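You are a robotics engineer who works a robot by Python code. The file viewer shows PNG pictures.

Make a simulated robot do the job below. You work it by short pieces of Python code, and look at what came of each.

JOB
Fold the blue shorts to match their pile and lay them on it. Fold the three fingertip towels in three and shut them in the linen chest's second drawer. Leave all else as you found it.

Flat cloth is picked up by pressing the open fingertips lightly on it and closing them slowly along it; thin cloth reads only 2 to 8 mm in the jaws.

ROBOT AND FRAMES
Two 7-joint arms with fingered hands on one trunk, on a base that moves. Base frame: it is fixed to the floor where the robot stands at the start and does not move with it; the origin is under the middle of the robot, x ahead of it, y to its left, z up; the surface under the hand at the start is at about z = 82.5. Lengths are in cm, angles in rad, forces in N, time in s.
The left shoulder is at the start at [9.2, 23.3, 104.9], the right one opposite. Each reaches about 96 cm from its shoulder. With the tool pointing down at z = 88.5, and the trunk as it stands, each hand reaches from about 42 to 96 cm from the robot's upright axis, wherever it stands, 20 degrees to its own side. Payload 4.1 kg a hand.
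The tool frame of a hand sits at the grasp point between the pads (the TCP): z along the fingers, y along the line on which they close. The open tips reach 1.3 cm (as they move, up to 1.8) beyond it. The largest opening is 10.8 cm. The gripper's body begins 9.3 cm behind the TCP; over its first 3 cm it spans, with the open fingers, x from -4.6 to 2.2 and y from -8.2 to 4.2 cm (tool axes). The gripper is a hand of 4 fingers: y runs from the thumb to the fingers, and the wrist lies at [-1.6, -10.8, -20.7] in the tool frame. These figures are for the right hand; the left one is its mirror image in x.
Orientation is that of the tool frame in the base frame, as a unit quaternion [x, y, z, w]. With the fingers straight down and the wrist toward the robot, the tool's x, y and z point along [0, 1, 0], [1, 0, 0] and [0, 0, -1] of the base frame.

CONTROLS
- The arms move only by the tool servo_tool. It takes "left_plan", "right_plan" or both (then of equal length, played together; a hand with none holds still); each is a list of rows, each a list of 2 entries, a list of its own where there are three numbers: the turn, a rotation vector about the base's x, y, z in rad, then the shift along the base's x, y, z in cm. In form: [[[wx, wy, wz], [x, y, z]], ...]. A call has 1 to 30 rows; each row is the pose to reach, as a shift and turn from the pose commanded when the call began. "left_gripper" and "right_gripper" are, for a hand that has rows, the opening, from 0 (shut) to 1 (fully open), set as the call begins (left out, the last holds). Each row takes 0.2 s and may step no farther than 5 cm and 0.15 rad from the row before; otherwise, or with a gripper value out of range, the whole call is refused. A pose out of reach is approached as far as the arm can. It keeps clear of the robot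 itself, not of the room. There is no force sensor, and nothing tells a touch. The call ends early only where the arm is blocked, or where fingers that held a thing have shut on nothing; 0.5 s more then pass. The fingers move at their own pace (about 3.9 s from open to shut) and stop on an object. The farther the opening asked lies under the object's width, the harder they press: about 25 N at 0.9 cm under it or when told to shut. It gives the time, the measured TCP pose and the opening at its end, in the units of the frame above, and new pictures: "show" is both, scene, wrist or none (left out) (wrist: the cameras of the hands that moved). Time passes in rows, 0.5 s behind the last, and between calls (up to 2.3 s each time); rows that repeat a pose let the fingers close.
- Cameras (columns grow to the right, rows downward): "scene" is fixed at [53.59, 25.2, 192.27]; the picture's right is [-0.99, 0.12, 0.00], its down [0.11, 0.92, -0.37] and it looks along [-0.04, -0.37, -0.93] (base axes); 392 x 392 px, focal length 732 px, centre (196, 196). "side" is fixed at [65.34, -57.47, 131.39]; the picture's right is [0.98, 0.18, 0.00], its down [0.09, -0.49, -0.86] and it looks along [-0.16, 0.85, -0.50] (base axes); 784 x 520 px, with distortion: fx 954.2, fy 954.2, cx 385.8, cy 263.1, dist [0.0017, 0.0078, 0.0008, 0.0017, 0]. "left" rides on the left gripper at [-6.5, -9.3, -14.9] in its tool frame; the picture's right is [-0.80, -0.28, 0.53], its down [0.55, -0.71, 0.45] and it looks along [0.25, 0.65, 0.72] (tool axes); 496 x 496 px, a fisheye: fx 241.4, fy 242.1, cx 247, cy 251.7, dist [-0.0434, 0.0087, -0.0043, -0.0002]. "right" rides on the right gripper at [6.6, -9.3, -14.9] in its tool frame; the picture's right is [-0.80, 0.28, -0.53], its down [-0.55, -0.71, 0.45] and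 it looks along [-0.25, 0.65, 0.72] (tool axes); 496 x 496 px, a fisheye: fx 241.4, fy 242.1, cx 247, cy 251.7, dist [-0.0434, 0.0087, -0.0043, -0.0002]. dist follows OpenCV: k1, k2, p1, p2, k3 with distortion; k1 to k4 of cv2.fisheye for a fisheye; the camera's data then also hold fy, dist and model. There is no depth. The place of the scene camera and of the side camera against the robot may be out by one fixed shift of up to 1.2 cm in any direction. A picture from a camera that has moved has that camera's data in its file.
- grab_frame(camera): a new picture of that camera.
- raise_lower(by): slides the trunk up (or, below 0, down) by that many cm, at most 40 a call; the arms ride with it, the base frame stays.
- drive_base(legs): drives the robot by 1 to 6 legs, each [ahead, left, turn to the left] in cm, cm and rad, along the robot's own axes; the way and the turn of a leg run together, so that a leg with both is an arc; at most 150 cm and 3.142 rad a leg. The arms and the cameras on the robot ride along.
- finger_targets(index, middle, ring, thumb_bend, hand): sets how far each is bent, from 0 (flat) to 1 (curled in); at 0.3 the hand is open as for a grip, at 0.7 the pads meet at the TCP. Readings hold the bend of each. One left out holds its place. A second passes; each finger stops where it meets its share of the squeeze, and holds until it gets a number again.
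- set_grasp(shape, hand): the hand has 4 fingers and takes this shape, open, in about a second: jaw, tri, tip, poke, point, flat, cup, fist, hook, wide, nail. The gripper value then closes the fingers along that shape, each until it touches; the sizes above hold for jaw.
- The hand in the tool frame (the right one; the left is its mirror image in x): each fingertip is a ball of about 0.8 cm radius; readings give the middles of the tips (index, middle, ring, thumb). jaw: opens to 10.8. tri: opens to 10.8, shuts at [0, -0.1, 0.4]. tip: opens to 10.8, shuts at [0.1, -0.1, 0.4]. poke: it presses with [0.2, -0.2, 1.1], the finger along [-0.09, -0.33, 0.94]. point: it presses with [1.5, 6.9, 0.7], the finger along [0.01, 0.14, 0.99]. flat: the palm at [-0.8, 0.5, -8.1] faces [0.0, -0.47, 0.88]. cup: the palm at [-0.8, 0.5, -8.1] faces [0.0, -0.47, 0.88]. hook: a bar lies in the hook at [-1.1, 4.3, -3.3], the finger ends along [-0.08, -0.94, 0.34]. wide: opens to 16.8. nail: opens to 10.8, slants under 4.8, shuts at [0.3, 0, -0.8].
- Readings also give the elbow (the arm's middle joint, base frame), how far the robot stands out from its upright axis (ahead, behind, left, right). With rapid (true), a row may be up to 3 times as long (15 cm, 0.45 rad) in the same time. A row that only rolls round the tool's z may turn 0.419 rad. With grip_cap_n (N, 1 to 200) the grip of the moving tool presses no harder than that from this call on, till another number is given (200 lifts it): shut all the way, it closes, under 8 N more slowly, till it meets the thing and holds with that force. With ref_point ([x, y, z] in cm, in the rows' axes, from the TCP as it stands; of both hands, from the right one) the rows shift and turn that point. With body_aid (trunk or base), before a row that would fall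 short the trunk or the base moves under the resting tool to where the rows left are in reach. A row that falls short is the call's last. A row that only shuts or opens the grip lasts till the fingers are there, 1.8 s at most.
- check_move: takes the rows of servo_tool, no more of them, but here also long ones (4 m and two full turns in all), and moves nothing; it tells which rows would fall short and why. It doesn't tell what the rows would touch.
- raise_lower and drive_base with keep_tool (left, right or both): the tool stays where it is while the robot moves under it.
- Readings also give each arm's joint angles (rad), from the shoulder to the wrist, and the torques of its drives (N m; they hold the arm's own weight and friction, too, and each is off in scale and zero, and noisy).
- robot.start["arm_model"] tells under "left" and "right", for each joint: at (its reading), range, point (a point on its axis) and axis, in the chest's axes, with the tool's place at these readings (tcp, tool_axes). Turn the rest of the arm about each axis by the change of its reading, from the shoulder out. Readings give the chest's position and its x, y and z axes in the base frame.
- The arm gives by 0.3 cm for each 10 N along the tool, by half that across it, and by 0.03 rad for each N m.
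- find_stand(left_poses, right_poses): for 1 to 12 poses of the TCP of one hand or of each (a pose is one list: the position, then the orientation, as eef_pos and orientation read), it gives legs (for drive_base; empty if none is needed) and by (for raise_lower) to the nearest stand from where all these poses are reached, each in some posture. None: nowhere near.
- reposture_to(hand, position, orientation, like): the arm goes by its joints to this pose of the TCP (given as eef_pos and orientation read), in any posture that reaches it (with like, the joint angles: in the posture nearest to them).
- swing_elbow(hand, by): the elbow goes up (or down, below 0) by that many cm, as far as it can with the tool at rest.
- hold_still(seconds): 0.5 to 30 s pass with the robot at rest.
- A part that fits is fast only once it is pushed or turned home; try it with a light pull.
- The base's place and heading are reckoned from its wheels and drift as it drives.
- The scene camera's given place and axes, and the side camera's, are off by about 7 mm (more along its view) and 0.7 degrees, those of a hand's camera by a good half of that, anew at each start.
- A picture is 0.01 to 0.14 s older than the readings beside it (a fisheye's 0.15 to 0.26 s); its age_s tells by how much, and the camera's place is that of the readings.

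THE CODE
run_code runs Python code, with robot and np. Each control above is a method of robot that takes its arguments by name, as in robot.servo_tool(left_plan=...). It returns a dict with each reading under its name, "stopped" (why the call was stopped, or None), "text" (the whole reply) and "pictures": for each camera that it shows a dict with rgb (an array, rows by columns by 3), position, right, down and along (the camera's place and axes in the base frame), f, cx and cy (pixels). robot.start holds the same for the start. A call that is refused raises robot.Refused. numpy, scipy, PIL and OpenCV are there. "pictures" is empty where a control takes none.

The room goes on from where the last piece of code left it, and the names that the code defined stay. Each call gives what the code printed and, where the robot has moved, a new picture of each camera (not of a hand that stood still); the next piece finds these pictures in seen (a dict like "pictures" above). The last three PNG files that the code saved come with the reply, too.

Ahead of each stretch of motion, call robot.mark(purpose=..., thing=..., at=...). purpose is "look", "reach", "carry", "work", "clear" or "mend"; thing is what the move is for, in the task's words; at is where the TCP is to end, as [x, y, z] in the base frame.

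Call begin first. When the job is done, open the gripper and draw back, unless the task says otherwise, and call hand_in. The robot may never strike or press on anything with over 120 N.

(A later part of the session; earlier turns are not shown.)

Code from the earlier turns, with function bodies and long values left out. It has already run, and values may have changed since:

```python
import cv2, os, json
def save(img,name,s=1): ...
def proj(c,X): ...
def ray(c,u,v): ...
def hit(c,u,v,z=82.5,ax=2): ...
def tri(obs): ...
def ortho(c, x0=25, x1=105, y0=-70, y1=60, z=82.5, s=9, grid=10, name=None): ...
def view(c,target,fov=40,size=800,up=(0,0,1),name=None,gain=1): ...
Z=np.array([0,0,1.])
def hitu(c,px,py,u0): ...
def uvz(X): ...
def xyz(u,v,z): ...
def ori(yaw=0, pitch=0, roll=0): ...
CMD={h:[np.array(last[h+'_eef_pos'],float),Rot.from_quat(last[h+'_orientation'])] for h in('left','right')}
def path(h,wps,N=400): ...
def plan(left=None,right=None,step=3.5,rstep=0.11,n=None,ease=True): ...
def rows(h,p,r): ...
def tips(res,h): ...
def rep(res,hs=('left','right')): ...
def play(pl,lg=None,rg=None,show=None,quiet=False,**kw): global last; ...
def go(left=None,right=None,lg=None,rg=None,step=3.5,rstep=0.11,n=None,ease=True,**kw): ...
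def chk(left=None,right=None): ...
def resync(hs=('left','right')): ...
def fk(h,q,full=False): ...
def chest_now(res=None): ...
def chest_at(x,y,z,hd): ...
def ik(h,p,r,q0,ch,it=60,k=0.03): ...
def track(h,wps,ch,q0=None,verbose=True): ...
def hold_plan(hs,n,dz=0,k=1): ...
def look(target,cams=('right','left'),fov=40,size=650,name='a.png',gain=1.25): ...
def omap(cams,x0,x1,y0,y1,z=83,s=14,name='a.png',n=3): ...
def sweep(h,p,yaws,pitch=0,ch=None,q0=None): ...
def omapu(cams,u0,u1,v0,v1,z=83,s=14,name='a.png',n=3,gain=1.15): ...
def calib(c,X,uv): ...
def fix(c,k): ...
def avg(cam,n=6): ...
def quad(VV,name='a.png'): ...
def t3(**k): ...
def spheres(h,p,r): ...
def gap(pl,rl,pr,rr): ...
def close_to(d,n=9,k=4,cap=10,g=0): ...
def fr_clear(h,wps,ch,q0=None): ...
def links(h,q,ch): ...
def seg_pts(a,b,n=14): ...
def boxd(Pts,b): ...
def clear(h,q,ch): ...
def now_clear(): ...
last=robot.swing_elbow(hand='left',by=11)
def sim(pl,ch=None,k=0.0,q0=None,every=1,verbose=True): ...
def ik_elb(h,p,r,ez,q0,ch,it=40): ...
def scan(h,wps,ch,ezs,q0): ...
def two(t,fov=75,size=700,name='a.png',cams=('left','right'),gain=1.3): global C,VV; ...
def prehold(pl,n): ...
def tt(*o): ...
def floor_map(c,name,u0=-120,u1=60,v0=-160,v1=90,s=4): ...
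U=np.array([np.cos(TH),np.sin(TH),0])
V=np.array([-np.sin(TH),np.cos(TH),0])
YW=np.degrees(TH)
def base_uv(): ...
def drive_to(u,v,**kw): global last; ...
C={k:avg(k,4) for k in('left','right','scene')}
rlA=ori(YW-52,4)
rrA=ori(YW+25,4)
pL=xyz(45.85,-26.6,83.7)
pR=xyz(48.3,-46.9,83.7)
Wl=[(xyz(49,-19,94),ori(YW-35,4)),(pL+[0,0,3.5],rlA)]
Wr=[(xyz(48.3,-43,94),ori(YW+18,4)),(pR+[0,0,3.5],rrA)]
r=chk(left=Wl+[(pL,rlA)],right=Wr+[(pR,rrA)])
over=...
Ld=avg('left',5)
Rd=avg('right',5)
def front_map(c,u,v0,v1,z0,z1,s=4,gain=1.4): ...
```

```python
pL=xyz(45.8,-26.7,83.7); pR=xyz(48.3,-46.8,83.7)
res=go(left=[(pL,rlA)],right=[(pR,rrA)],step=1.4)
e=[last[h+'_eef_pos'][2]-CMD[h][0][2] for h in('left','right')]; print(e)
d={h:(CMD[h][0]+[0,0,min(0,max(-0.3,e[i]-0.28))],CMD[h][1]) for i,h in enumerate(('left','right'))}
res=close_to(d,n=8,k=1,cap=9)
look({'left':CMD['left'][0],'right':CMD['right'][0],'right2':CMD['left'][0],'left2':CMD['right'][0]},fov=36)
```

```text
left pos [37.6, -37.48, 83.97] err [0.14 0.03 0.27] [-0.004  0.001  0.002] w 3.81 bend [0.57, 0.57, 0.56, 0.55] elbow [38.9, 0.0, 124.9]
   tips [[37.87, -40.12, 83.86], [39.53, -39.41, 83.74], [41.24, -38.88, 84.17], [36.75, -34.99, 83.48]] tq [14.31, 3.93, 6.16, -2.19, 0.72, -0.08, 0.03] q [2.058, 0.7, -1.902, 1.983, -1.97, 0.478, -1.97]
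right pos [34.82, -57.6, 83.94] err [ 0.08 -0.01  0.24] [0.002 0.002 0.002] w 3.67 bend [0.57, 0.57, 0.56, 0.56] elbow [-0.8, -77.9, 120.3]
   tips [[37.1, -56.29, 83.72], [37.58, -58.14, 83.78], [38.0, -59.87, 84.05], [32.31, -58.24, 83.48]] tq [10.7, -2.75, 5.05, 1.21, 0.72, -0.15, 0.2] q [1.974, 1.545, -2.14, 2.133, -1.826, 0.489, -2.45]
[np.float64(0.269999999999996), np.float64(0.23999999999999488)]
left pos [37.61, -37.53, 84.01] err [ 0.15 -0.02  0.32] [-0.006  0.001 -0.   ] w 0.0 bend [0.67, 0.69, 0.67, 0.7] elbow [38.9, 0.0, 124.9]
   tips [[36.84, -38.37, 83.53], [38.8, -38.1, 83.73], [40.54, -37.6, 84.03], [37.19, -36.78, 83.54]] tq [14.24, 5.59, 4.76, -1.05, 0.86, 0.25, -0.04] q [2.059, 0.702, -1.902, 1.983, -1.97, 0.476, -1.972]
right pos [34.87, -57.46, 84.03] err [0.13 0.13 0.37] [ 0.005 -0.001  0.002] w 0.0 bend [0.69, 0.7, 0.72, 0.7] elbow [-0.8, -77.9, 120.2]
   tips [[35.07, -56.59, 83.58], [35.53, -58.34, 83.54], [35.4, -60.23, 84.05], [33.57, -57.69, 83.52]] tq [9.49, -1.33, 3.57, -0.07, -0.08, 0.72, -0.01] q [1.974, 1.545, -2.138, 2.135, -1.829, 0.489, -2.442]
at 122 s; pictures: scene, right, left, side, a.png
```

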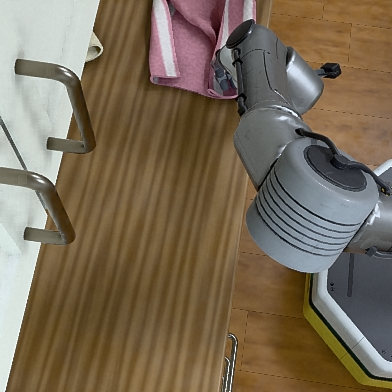

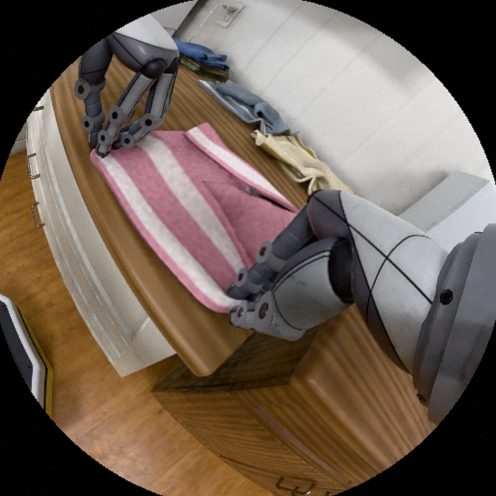

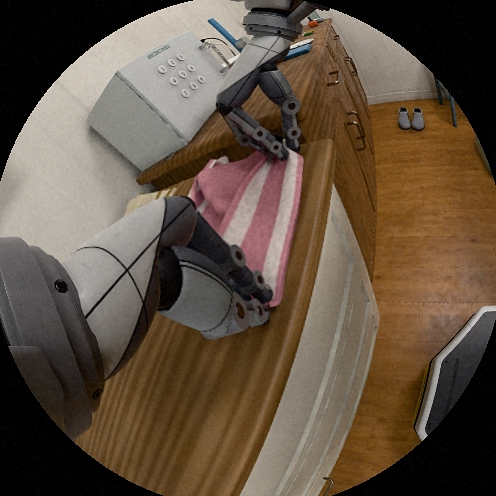

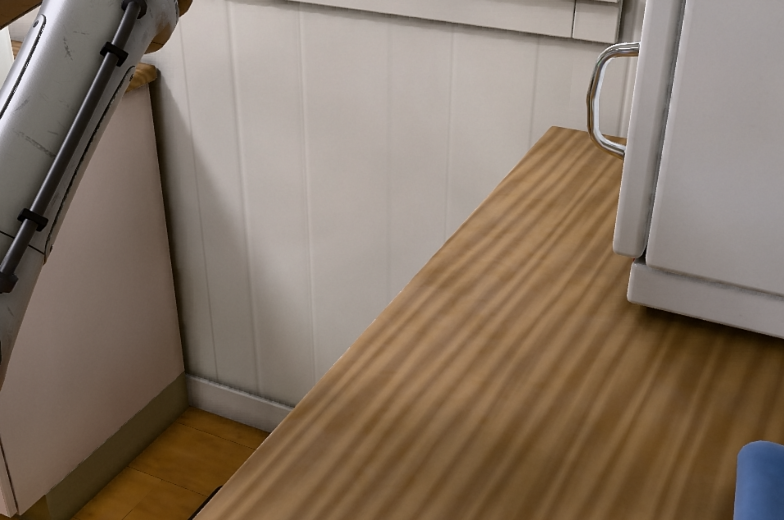

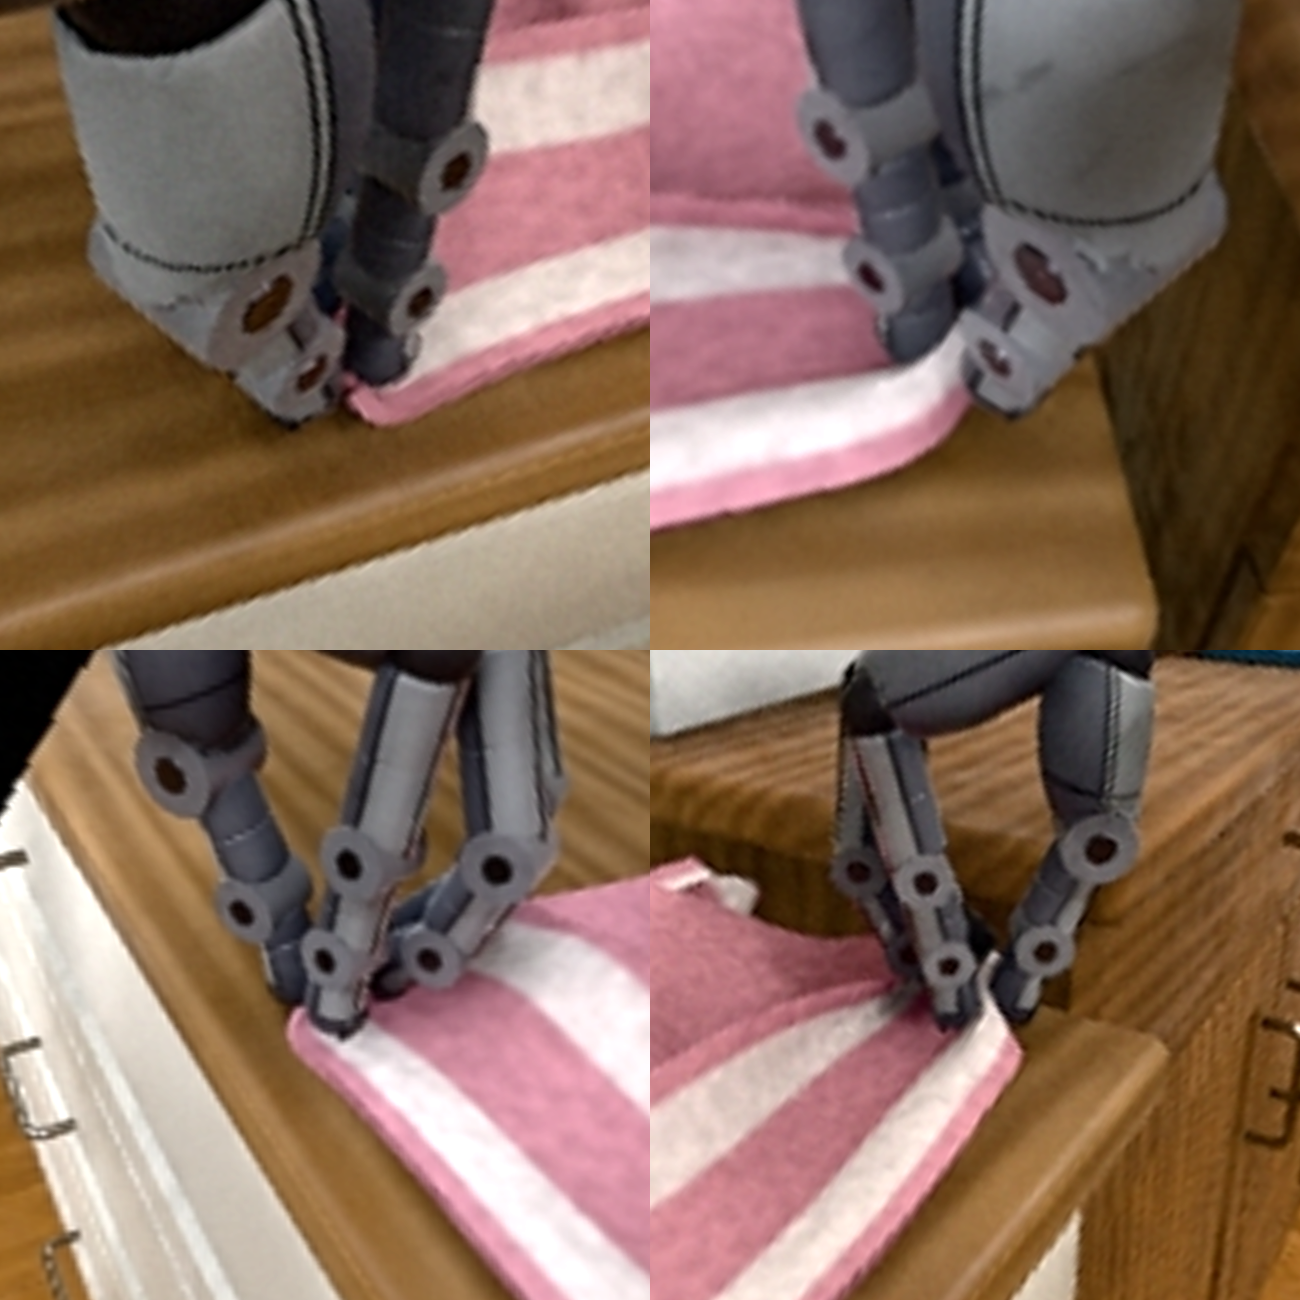

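```python
robot.mark(purpose='work',thing='pink fingertip towel',at=xyz(42,-12,112).round(1).tolist())
res=go(left=[(xyz(45.6,-26.3,90),ori(YW-46,4))],right=[(xyz(47.2,-46.8,90),ori(YW+25,4))],step=2)
look({'left':CMD['left'][0],'right':CMD['right'][0],'right2':CMD['left'][0],'left2':CMD['right'][0]},fov=40)
```

```text
left pos [37.49, -36.93, 89.98] err [ 0.12  0.15 -0.02] [-0.    -0.001 -0.002] w 0.0 bend [0.67, 0.71, 0.69, 0.7] elbow [35.9, 1.6, 129.3]
   tips [[36.87, -37.9, 89.46], [38.59, -37.08, 89.82], [40.4, -36.42, 90.09], [37.01, -36.27, 89.56]] tq [15.06, 6.06, 6.86, -3.76, 0.15, -0.17, -0.03] q [2.194, 0.757, -1.908, 1.997, -1.77, 0.525, -2.014]
right pos [33.77, -57.25, 90.01] err [0.09 0.05 0.01] [0.003 0.003 0.002] w 0.0 bend [0.7, 0.7, 0.72, 0.7] elbow [-4.6, -77.8, 121.1]
   tips [[33.93, -56.25, 89.69], [34.43, -58.13, 89.52], [34.3, -60.02, 90.03], [32.47, -57.48, 89.51]] tq [11.83, -3.63, 7.35, -1.7, 0.55, -0.69, 0.12] q [2.117, 1.632, -2.138, 2.15, -1.606, 0.602, -2.632]
at 123 s; pictures: scene, right, left, side, a.png
```

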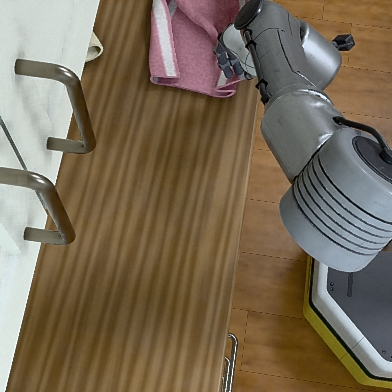

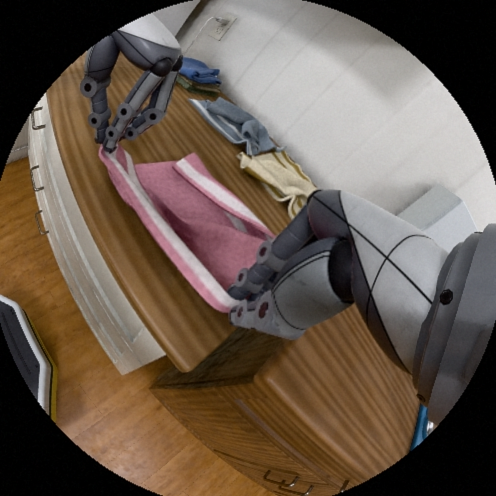

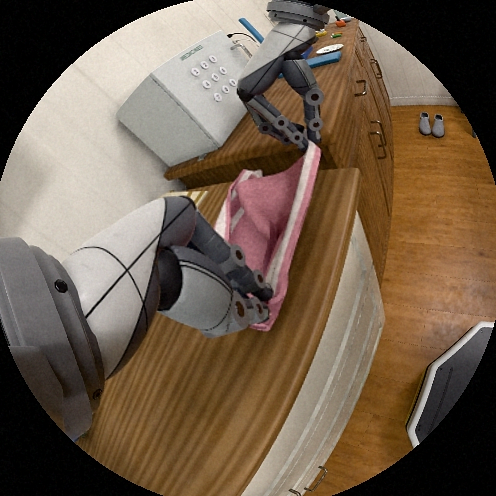

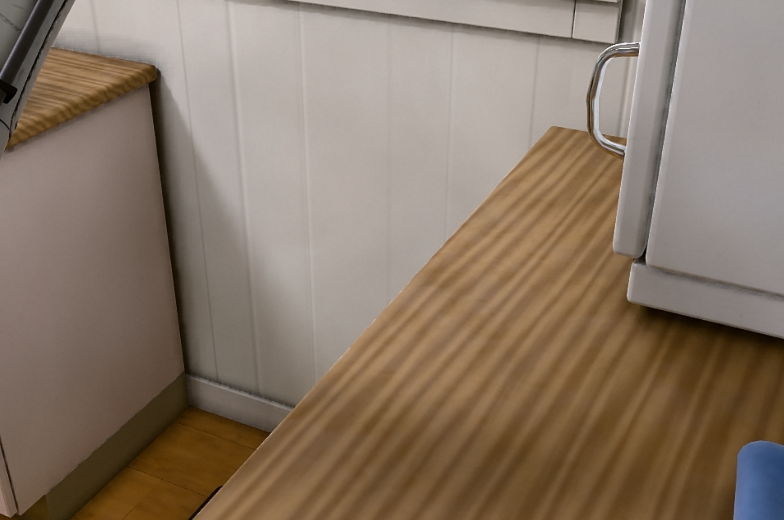

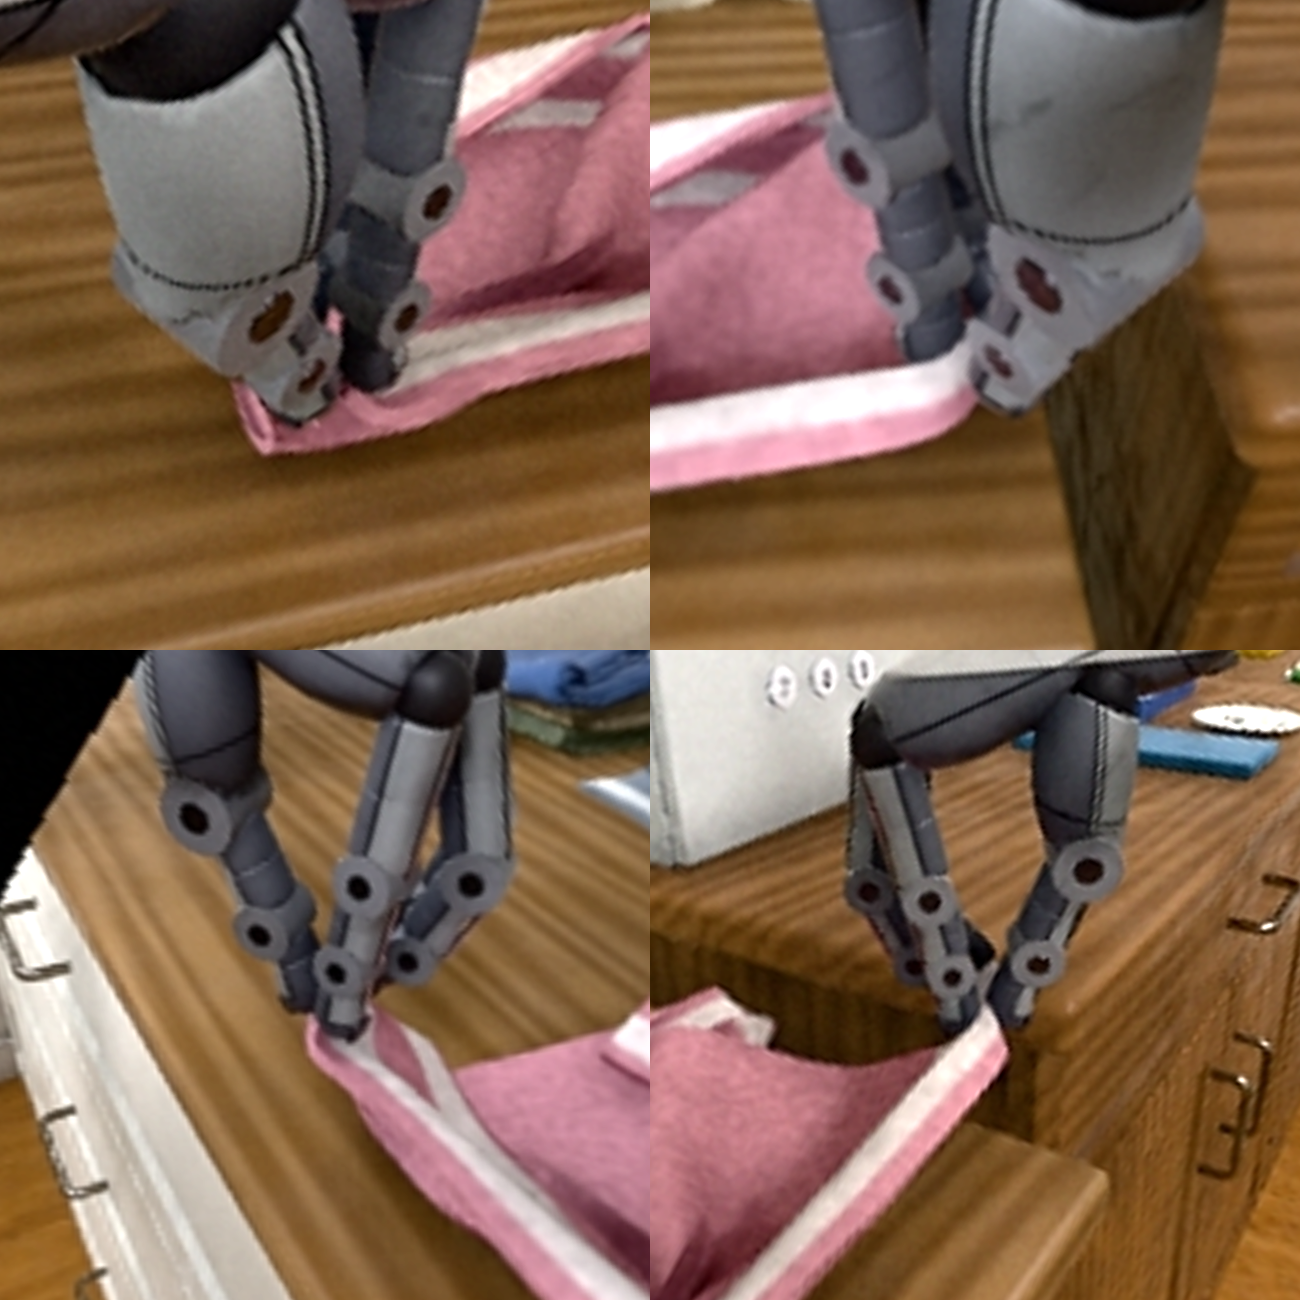

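```python
rlB=ori(YW-32,0); rrB=ori(YW+22,0)
Wl=[(xyz(43,-25,100),ori(YW-40,2)),(xyz(39,-20,108),rlB),(xyz(38,-12,107),rlB)]
Wr=[(xyz(43.5,-45.7,100),rrB),(xyz(39,-40.7,108),rrB),(xyz(38,-32.7,107),rrB)]
r=chk(left=Wl,right=Wr)
if 'short' not in r['text']:
    res=go(left=Wl,right=Wr,step=3); now_clear()
    two(xyz(40,-22,88),fov=80,size=800)
```

```text
every row is in reach
left fingertips at the last pose, as now bent (base frame): [[33.3, -22.3, 106.5], [34.8, -21.0, 106.8], [36.3, -20.0, 107.0], [33.1, -20.7, 106.6]]
right fingertips at the last pose, as now bent (base frame): [[28.7, -40.4, 106.6], [29.1, -42.2, 106.5], [28.8, -44.1, 107.0], [27.2, -41.4, 106.6]]
left pos [33.82, -21.17, 106.96] err [ 0.15  0.14 -0.04] [ 0.001 -0.002 -0.004] w 0.0 bend [0.66, 0.71, 0.72, 0.7] elbow [26.1, 20.9, 132.1]
   tips [[33.45, -22.37, 106.34], [34.99, -20.91, 106.72], [35.88, -19.47, 107.05], [33.34, -20.77, 106.66]] tq [10.75, -2.9, 6.95, -5.52, 0.71, -0.32, 0.08] q [2.449, 1.299, -1.817, 2.164, -1.225, 0.946, -2.374]
right pos [28.5, -41.32, 106.94] err [ 0.11  0.   -0.06] [0.003 0.003 0.   ] w 0.0 bend [0.7, 0.71, 0.72, 0.7] elbow [-1.5, -71.0, 131.5]
   tips [[28.55, -40.44, 106.57], [28.99, -42.28, 106.49], [28.88, -44.11, 106.96], [27.16, -41.49, 106.53]] tq [10.16, -3.53, 5.88, -4.33, 0.35, -0.65, 0.13] q [2.525, 1.391, -1.902, 2.201, -1.265, 1.019, -2.265]
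left {}
right {}
at 127 s; pictures: scene, right, left, side, a.png
```

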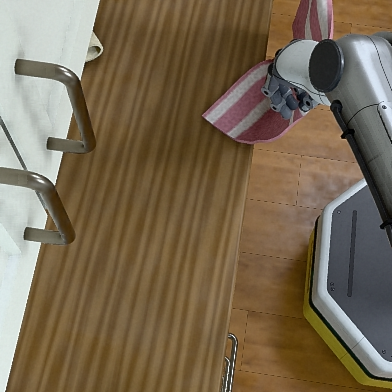

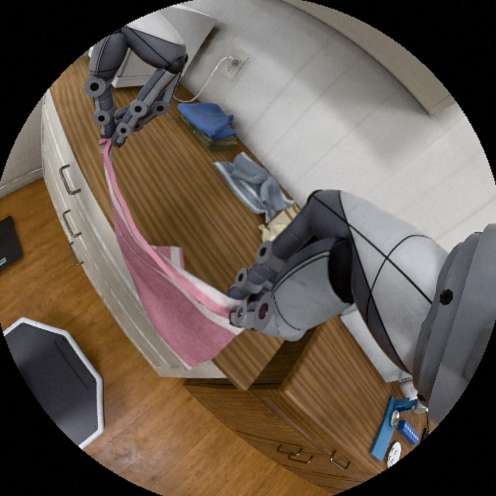

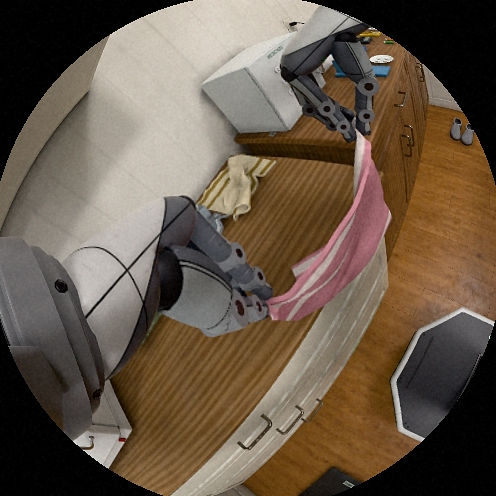

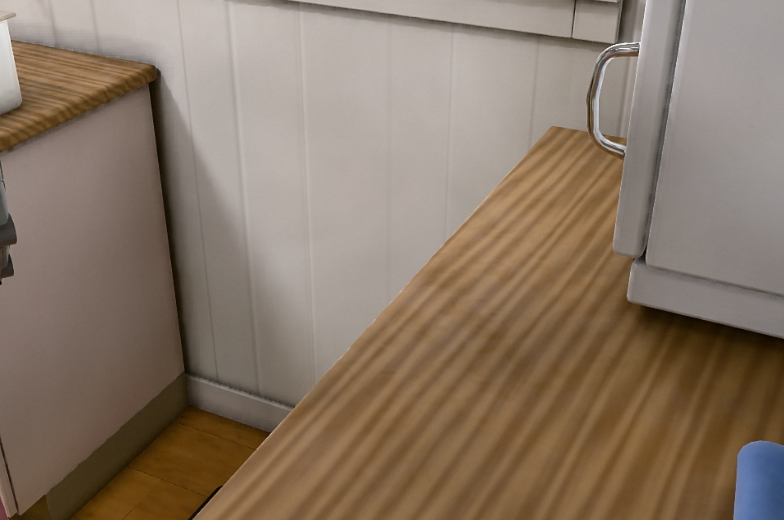

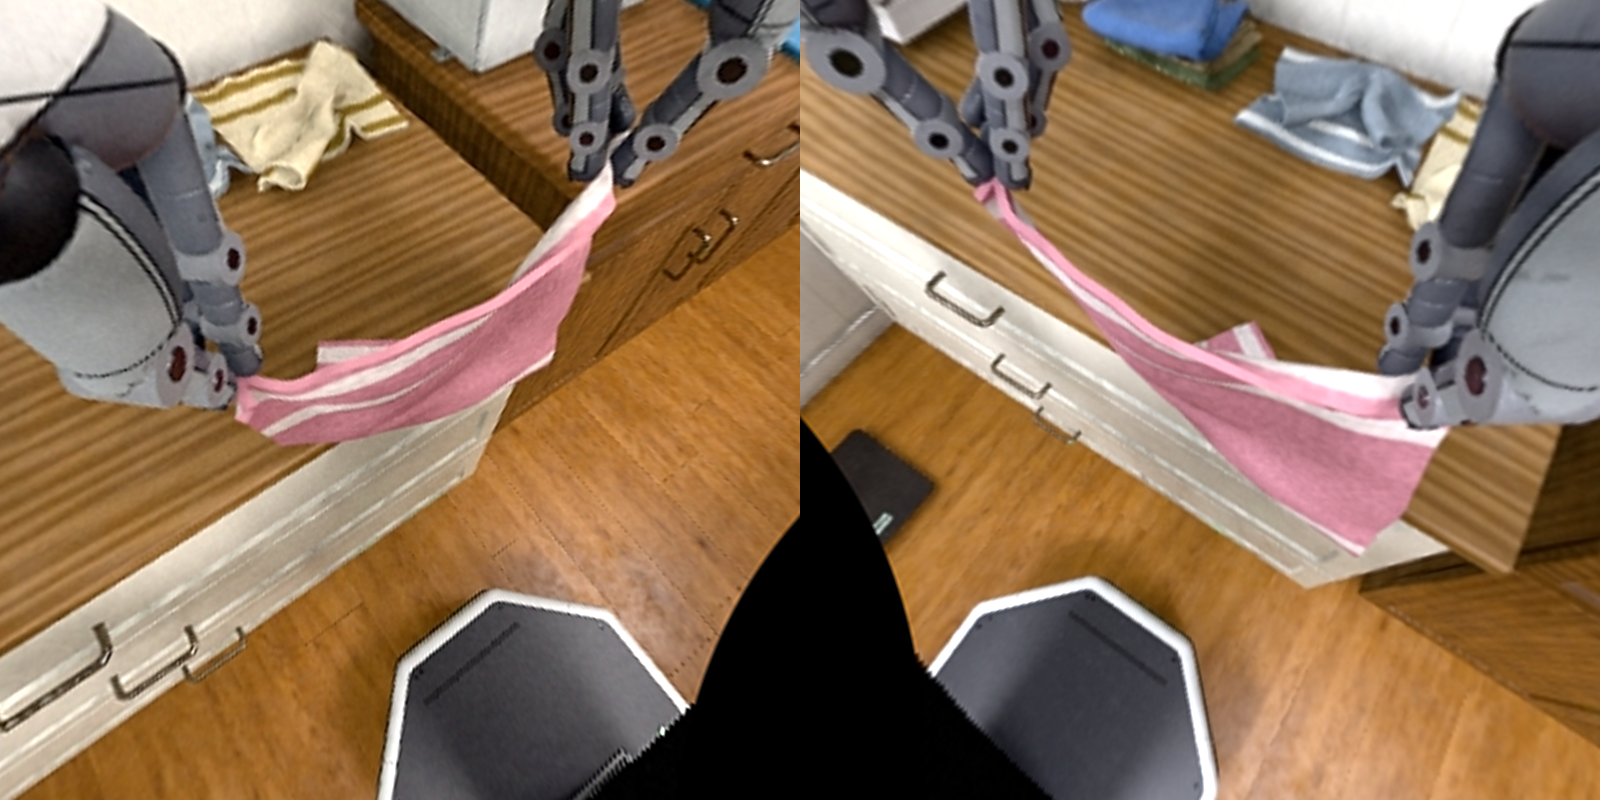

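```python
Wl=[(xyz(38,-11.8,118),rlB)]; Wr=[(xyz(38,-32.9,118),rrB)]
r=chk(left=Wl,right=Wr)
if 'short' not in r['text']:
    res=go(left=Wl,right=Wr,step=3); now_clear()
    robot.grab_frame(camera='scene')
    two(xyz(39,-22,95),fov=80,size=800)
```

```text
every row is in reach
left fingertips at the last pose, as now bent (base frame): [[33.4, -22.2, 117.4], [35.0, -20.7, 117.8], [36.1, -19.5, 118.1], [33.3, -20.6, 117.7]]
right fingertips at the last pose, as now bent (base frame): [[28.5, -40.6, 117.6], [28.9, -42.4, 117.5], [28.8, -44.3, 118.0], [27.1, -41.6, 117.6]]
left pos [33.81, -20.95, 117.99] err [ 0.08  0.17 -0.01] [ 0.001 -0.002 -0.004] w 0.0 bend [0.66, 0.71, 0.71, 0.7] elbow [24.1, 20.9, 133.6]
   tips [[33.44, -22.15, 117.37], [34.98, -20.69, 117.75], [36.2, -19.53, 118.11], [33.33, -20.55, 117.69]] tq [10.33, -4.09, 6.62, -5.53, 0.71, -0.47, 0.02] q [2.536, 1.297, -1.731, 1.923, -1.012, 1.164, -2.569]
right pos [28.35, -41.49, 118.04] err [0.01 0.03 0.04] [0.003 0.003 0.002] w 0.0 bend [0.7, 0.71, 0.72, 0.7] elbow [-3.1, -69.9, 132.9]
   tips [[28.4, -40.61, 117.67], [28.85, -42.45, 117.59], [28.74, -44.28, 118.06], [27.01, -41.66, 117.63]] tq [10.34, -4.49, 5.65, -5.18, 0.44, -0.64, 0.16] q [2.621, 1.381, -1.826, 1.953, -1.056, 1.23, -2.47]
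left {}
right {}
at 130 s; pictures: scene, right, left, side, a.png
```

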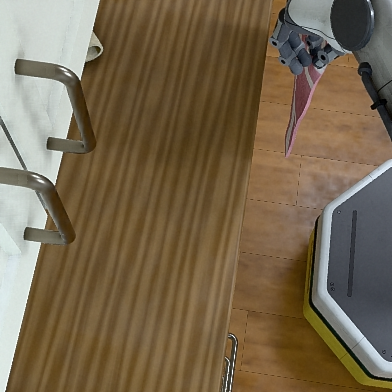

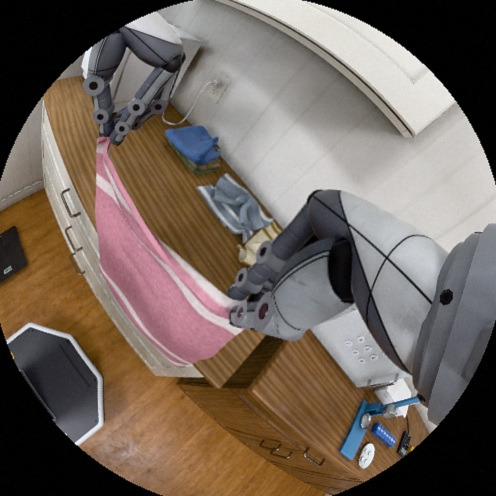

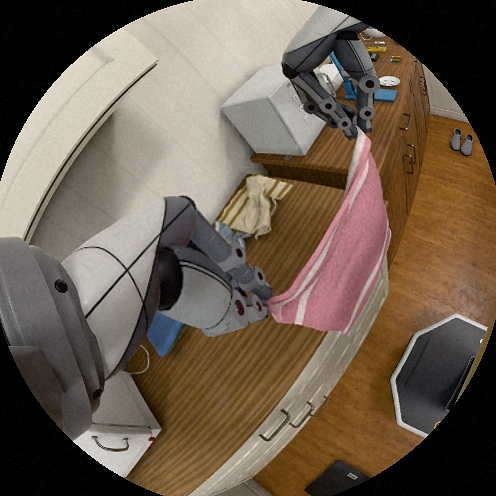

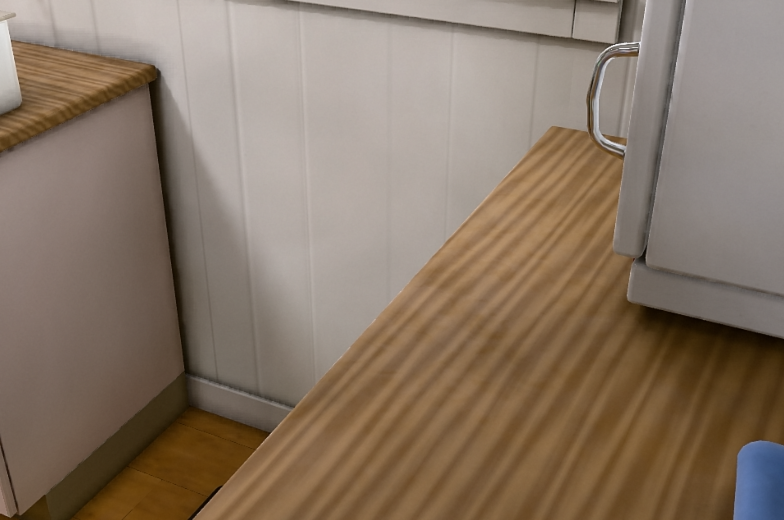

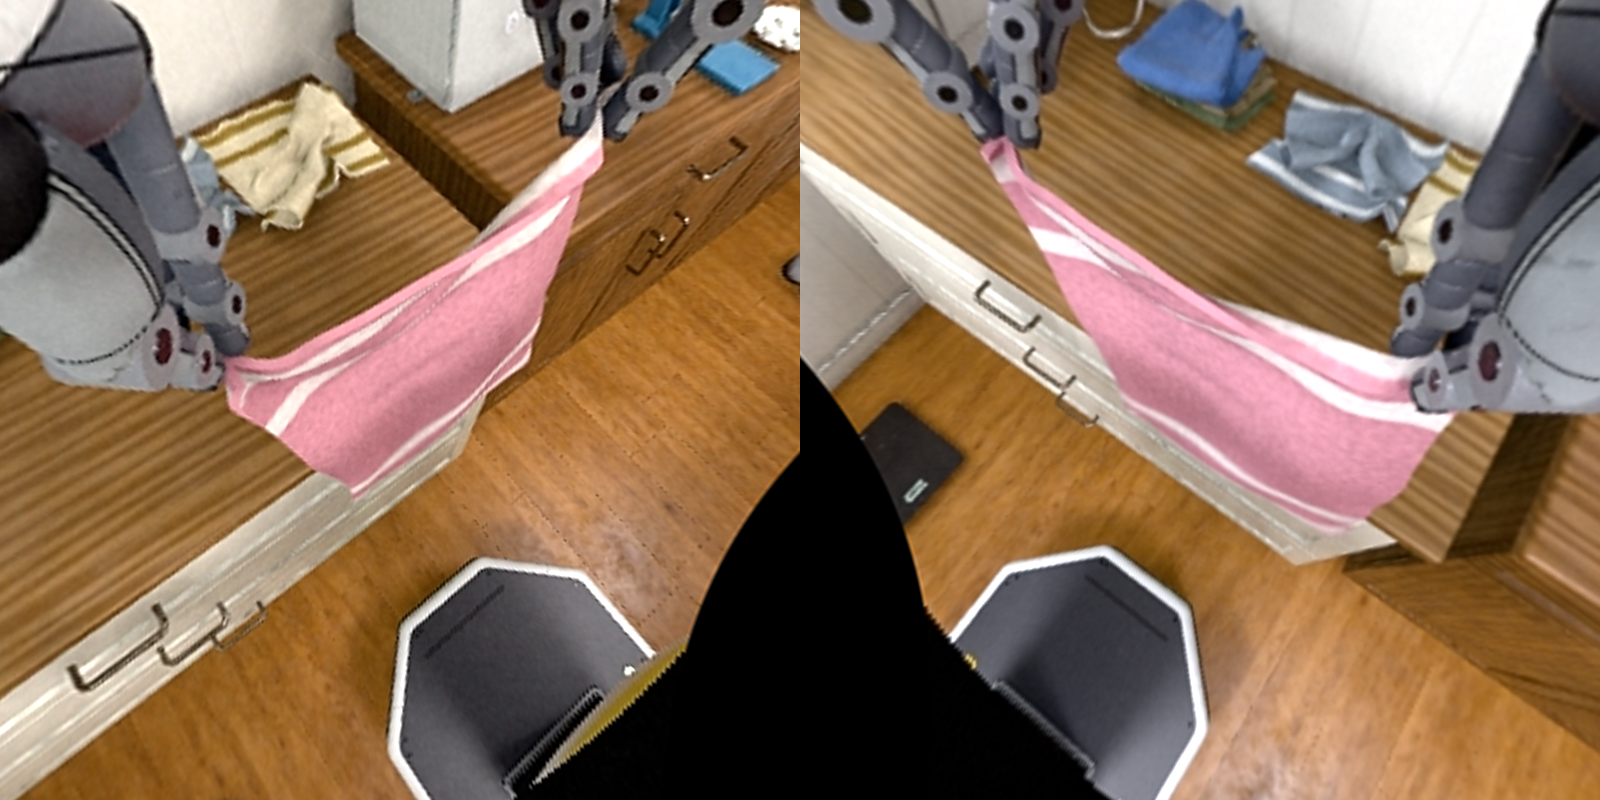

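```python
print('bottom left',t3(left=(355,497),right=(1126-800,403)),'bottom right',t3(left=(528,365),right=(1362-800,520)))
print('top left',t3(left=(228,362),right=(990-800,140)))
print('right stripe2',t3(left=(570,203),right=(1450-800,420)),'left stripe2',t3(left=(272,430),right=(1034-800,238)))
S=avg('scene',2); print('scene bottom-left ray',[uvz(hit(S,286,156,z)).round(1) for z in(80,83,86)])
```

```text
bottom left (array([ 36.5, -14.4,  87.6]), array([0.26, 0.26])) bottom right (array([ 38.9, -39.6,  84.4]), array([2.1, 2.1]))
top left (array([ 36.8, -12.2, 117.4]), array([0.01, 0.01]))
right stripe2 (array([ 39.6, -36.2, 109.4]), array([1.18, 1.18])) left stripe2 (array([ 36.6, -12. , 110.8]), array([0.12, 0.12]))
scene bottom-left ray [array([ 36.9, -16.6,  80. ]), array([ 37.1, -15.2,  83. ]), array([ 37.3, -13.7,  86. ])]
at 132 s; pictures: none, as the robot has not moved
```

```python
rlC=ori(YW-22,8); rrC=ori(YW+20,8)
prof=[(38.5,112),(43,105.5),(53,97.5),(63,91.5),(71.5,88.6)]
Wl=[(xyz(u,-11.8,z),rlB if i<2 else rlC) for i,(u,z) in enumerate(prof)]; Wr=[(xyz(u,-32.9,z),rrB if i<2 else rrC) for i,(u,z) in enumerate(prof)]
r=chk(left=Wl,right=Wr); pl=plan(left=Wl,right=Wr,step=2.8); sim(pl)
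if 'short' not in r['text']:
    robot.mark(purpose='work',thing='pink fingertip towel',at=Wl[-1][0].round(1).tolist())
    res=play(pl); now_clear()
    omapu(['left','right','scene'],38,80,-42,-4,z=82.8,s=14)
```

```text
every row is in reach
left fingertips at the last pose, as now bent (base frame): [[66.1, -30.8, 88.1], [67.3, -29.1, 88.5], [68.3, -27.7, 88.8], [65.7, -29.3, 88.2]]
right fingertips at the last pose, as now bent (base frame): [[61.0, -49.1, 88.2], [61.4, -51.0, 88.2], [61.1, -52.8, 88.6], [59.6, -50.1, 88.0]]
left clear {} minmarg 0.44 j4 maxerr 0.0 end q [ 1.88  0.85 -1.94  1.36 -1.49  0.52 -2.52] elb [ 38.  17. 120.]
right clear {} minmarg 0.37 j1 maxerr 0.0 end q [ 1.88  0.93 -1.97  1.39 -1.46  0.5  -2.57] elb [ 36. -60. 120.]
left pos [66.2, -29.53, 88.5] err [ 0.09  0.14 -0.1 ] [ 0.001  0.    -0.006] w 0.0 bend [0.69, 0.71, 0.7, 0.7] elbow [40.8, 7.0, 120.2]
   tips [[66.09, -30.7, 88.05], [67.37, -29.29, 88.27], [68.41, -27.74, 88.76], [65.89, -29.56, 88.33]] tq [20.76, 6.8, 8.67, -3.65, 0.77, -0.54, 0.07] q [1.899, 0.859, -1.953, 1.391, -1.492, 0.511, -2.506]
right pos [60.76, -50.03, 88.62] err [0.04 0.04 0.02] [-0.002  0.002 -0.002] w 0.0 bend [0.7, 0.71, 0.72, 0.69] elbow [19.6, -67.3, 120.1]
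   tips [[60.89, -49.15, 88.27], [61.41, -50.97, 88.21], [61.04, -52.84, 88.66], [59.48, -50.15, 88.03]] tq [24.56, 7.22, 7.87, -2.64, 0.61, -0.88, 0.18] q [1.885, 0.942, -1.957, 1.419, -1.499, 0.511, -2.532]
left {}
right {}
at 137 s; pictures: scene, right, left, side, a.png
```

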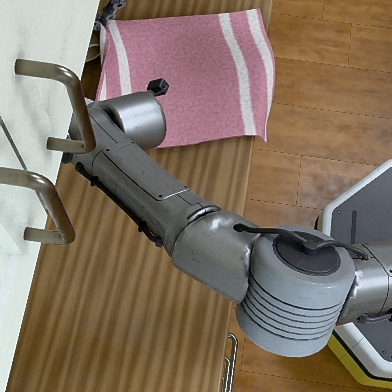

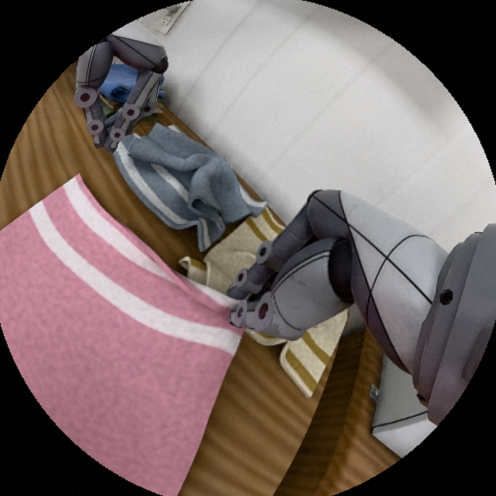

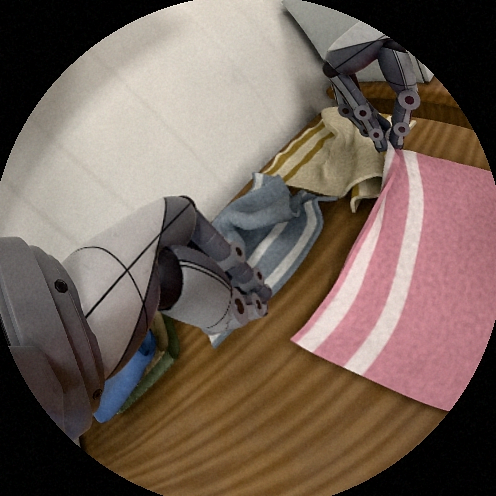

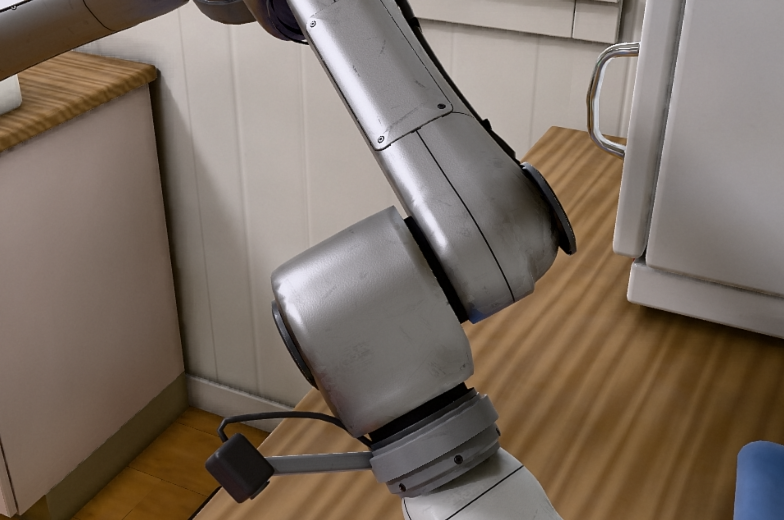

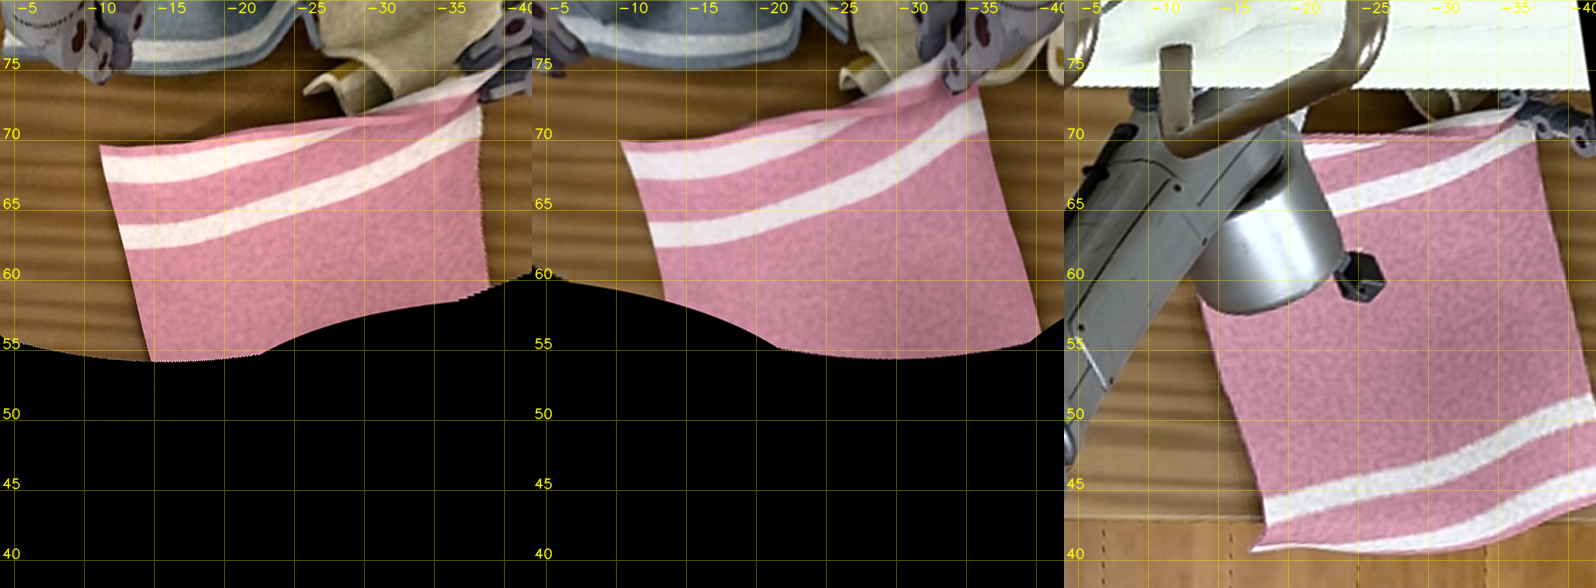

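```python
rlD=ori(YW+6,-3); pL=xyz(68.1,-13.2,83.75)
W=[(xyz(69,-12.8,88),ori(YW-3,0)),(pL+[0,0,2.8],rlD)]
print(gap(pL,rlD,*CMD['right']))
r=chk(left=W+[(pL,rlD)])
if 'short' not in r['text']:
    robot.mark(purpose='mend',thing='pink fingertip towel',at=pL.round(1).tolist())
    res=go(left=W,lg=0.37,n=8,grip_cap_n=12); over()
```

```text
5.269543169558087
every row is in reach
left fingertips at the last pose, as now bent (base frame): [[62.9, -31.0, 83.2], [63.4, -29.2, 83.3], [63.9, -27.5, 83.7], [62.0, -30.2, 83.6]]
left pos [62.54, -30.05, 86.49] err [ 0.07  0.11 -0.06] [-0.004  0.005  0.006] w 3.92 bend [0.55, 0.55, 0.55, 0.55] elbow [39.9, 0.0, 123.0]
   tips [[65.11, -31.31, 85.82], [65.39, -29.5, 85.93], [65.76, -27.79, 86.29], [59.83, -29.44, 86.32]] tq [20.22, 7.18, 7.46, -4.52, 0.31, -0.14, 0.02] q [2.016, 0.688, -2.063, 1.37, -1.489, 0.843, -1.922]
at 139 s; pictures: scene, left, side, a.png
```

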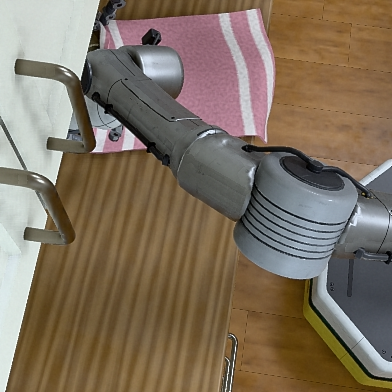

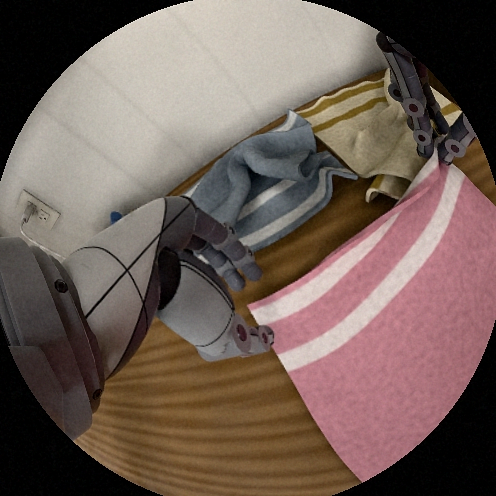

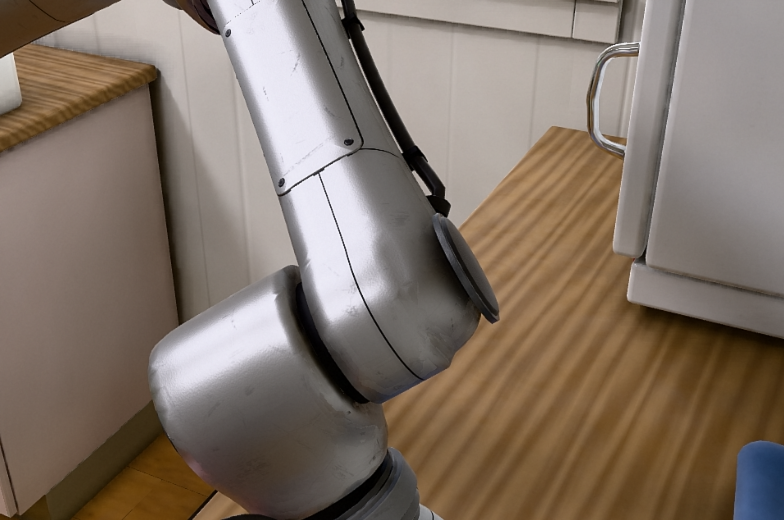

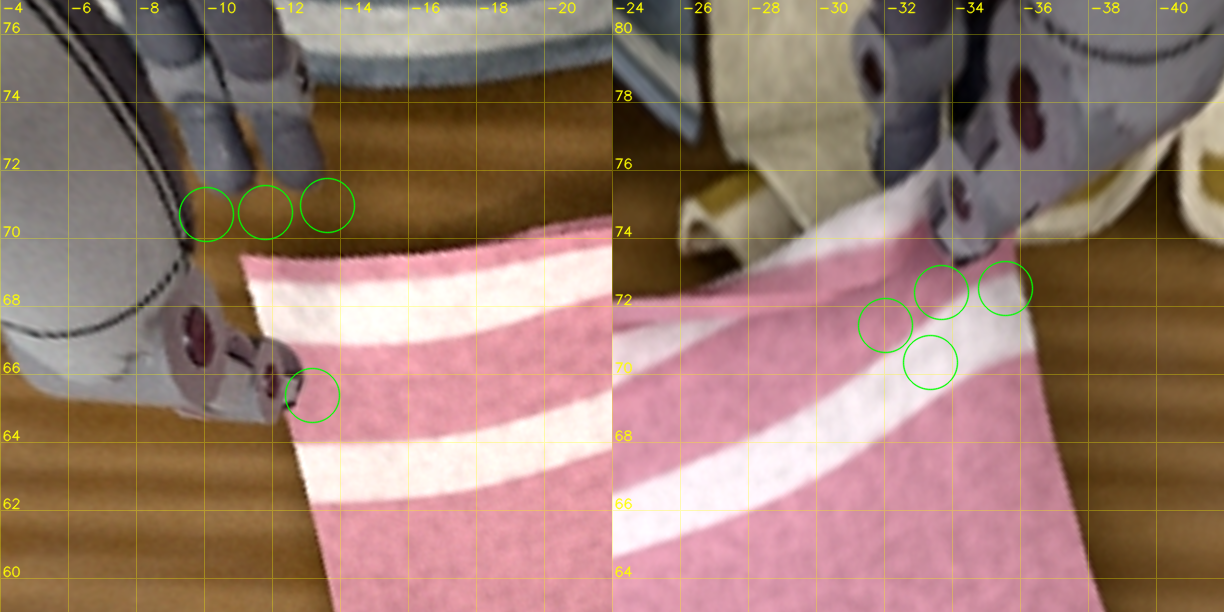

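```python
def press_close(d,cap=14,n=8,step=1.4,want=0.28):
    go(**{h:[w] for h,w in d.items()},step=step,quiet=True)
    e={h:last[h+'_eef_pos'][2]-CMD[h][0][2] for h in d}; print('press',{h:round(float(x),2) for h,x in e.items()})
    return close_to({h:(CMD[h][0]+[0,0,min(0,max(-0.35,e[h]-want))],CMD[h][1]) for h in d},n=n,k=1,cap=cap)
res=press_close({'left':(xyz(67.8,-14.2,83.72),ori(YW+6,-1))})
look({'left':CMD['left'][0],'right':CMD['left'][0]},fov=36)
```

```text
press {'left': 0.22}
left pos [61.93, -31.02, 83.97] err [0.01 0.03 0.31] [-0.001 -0.    -0.002] w 0.0 bend [0.71, 0.71, 0.72, 0.64] elbow [39.8, -1.9, 122.7]
   tips [[61.68, -31.97, 83.62], [62.32, -30.15, 83.43], [62.31, -28.29, 83.82], [60.38, -30.73, 83.65]] tq [16.46, 6.54, 5.41, -3.62, 0.08, -0.01, 0.04] q [2.021, 0.635, -2.114, 1.398, -1.564, 0.785, -1.799]
at 144 s; pictures: scene, left, side, a.png
```

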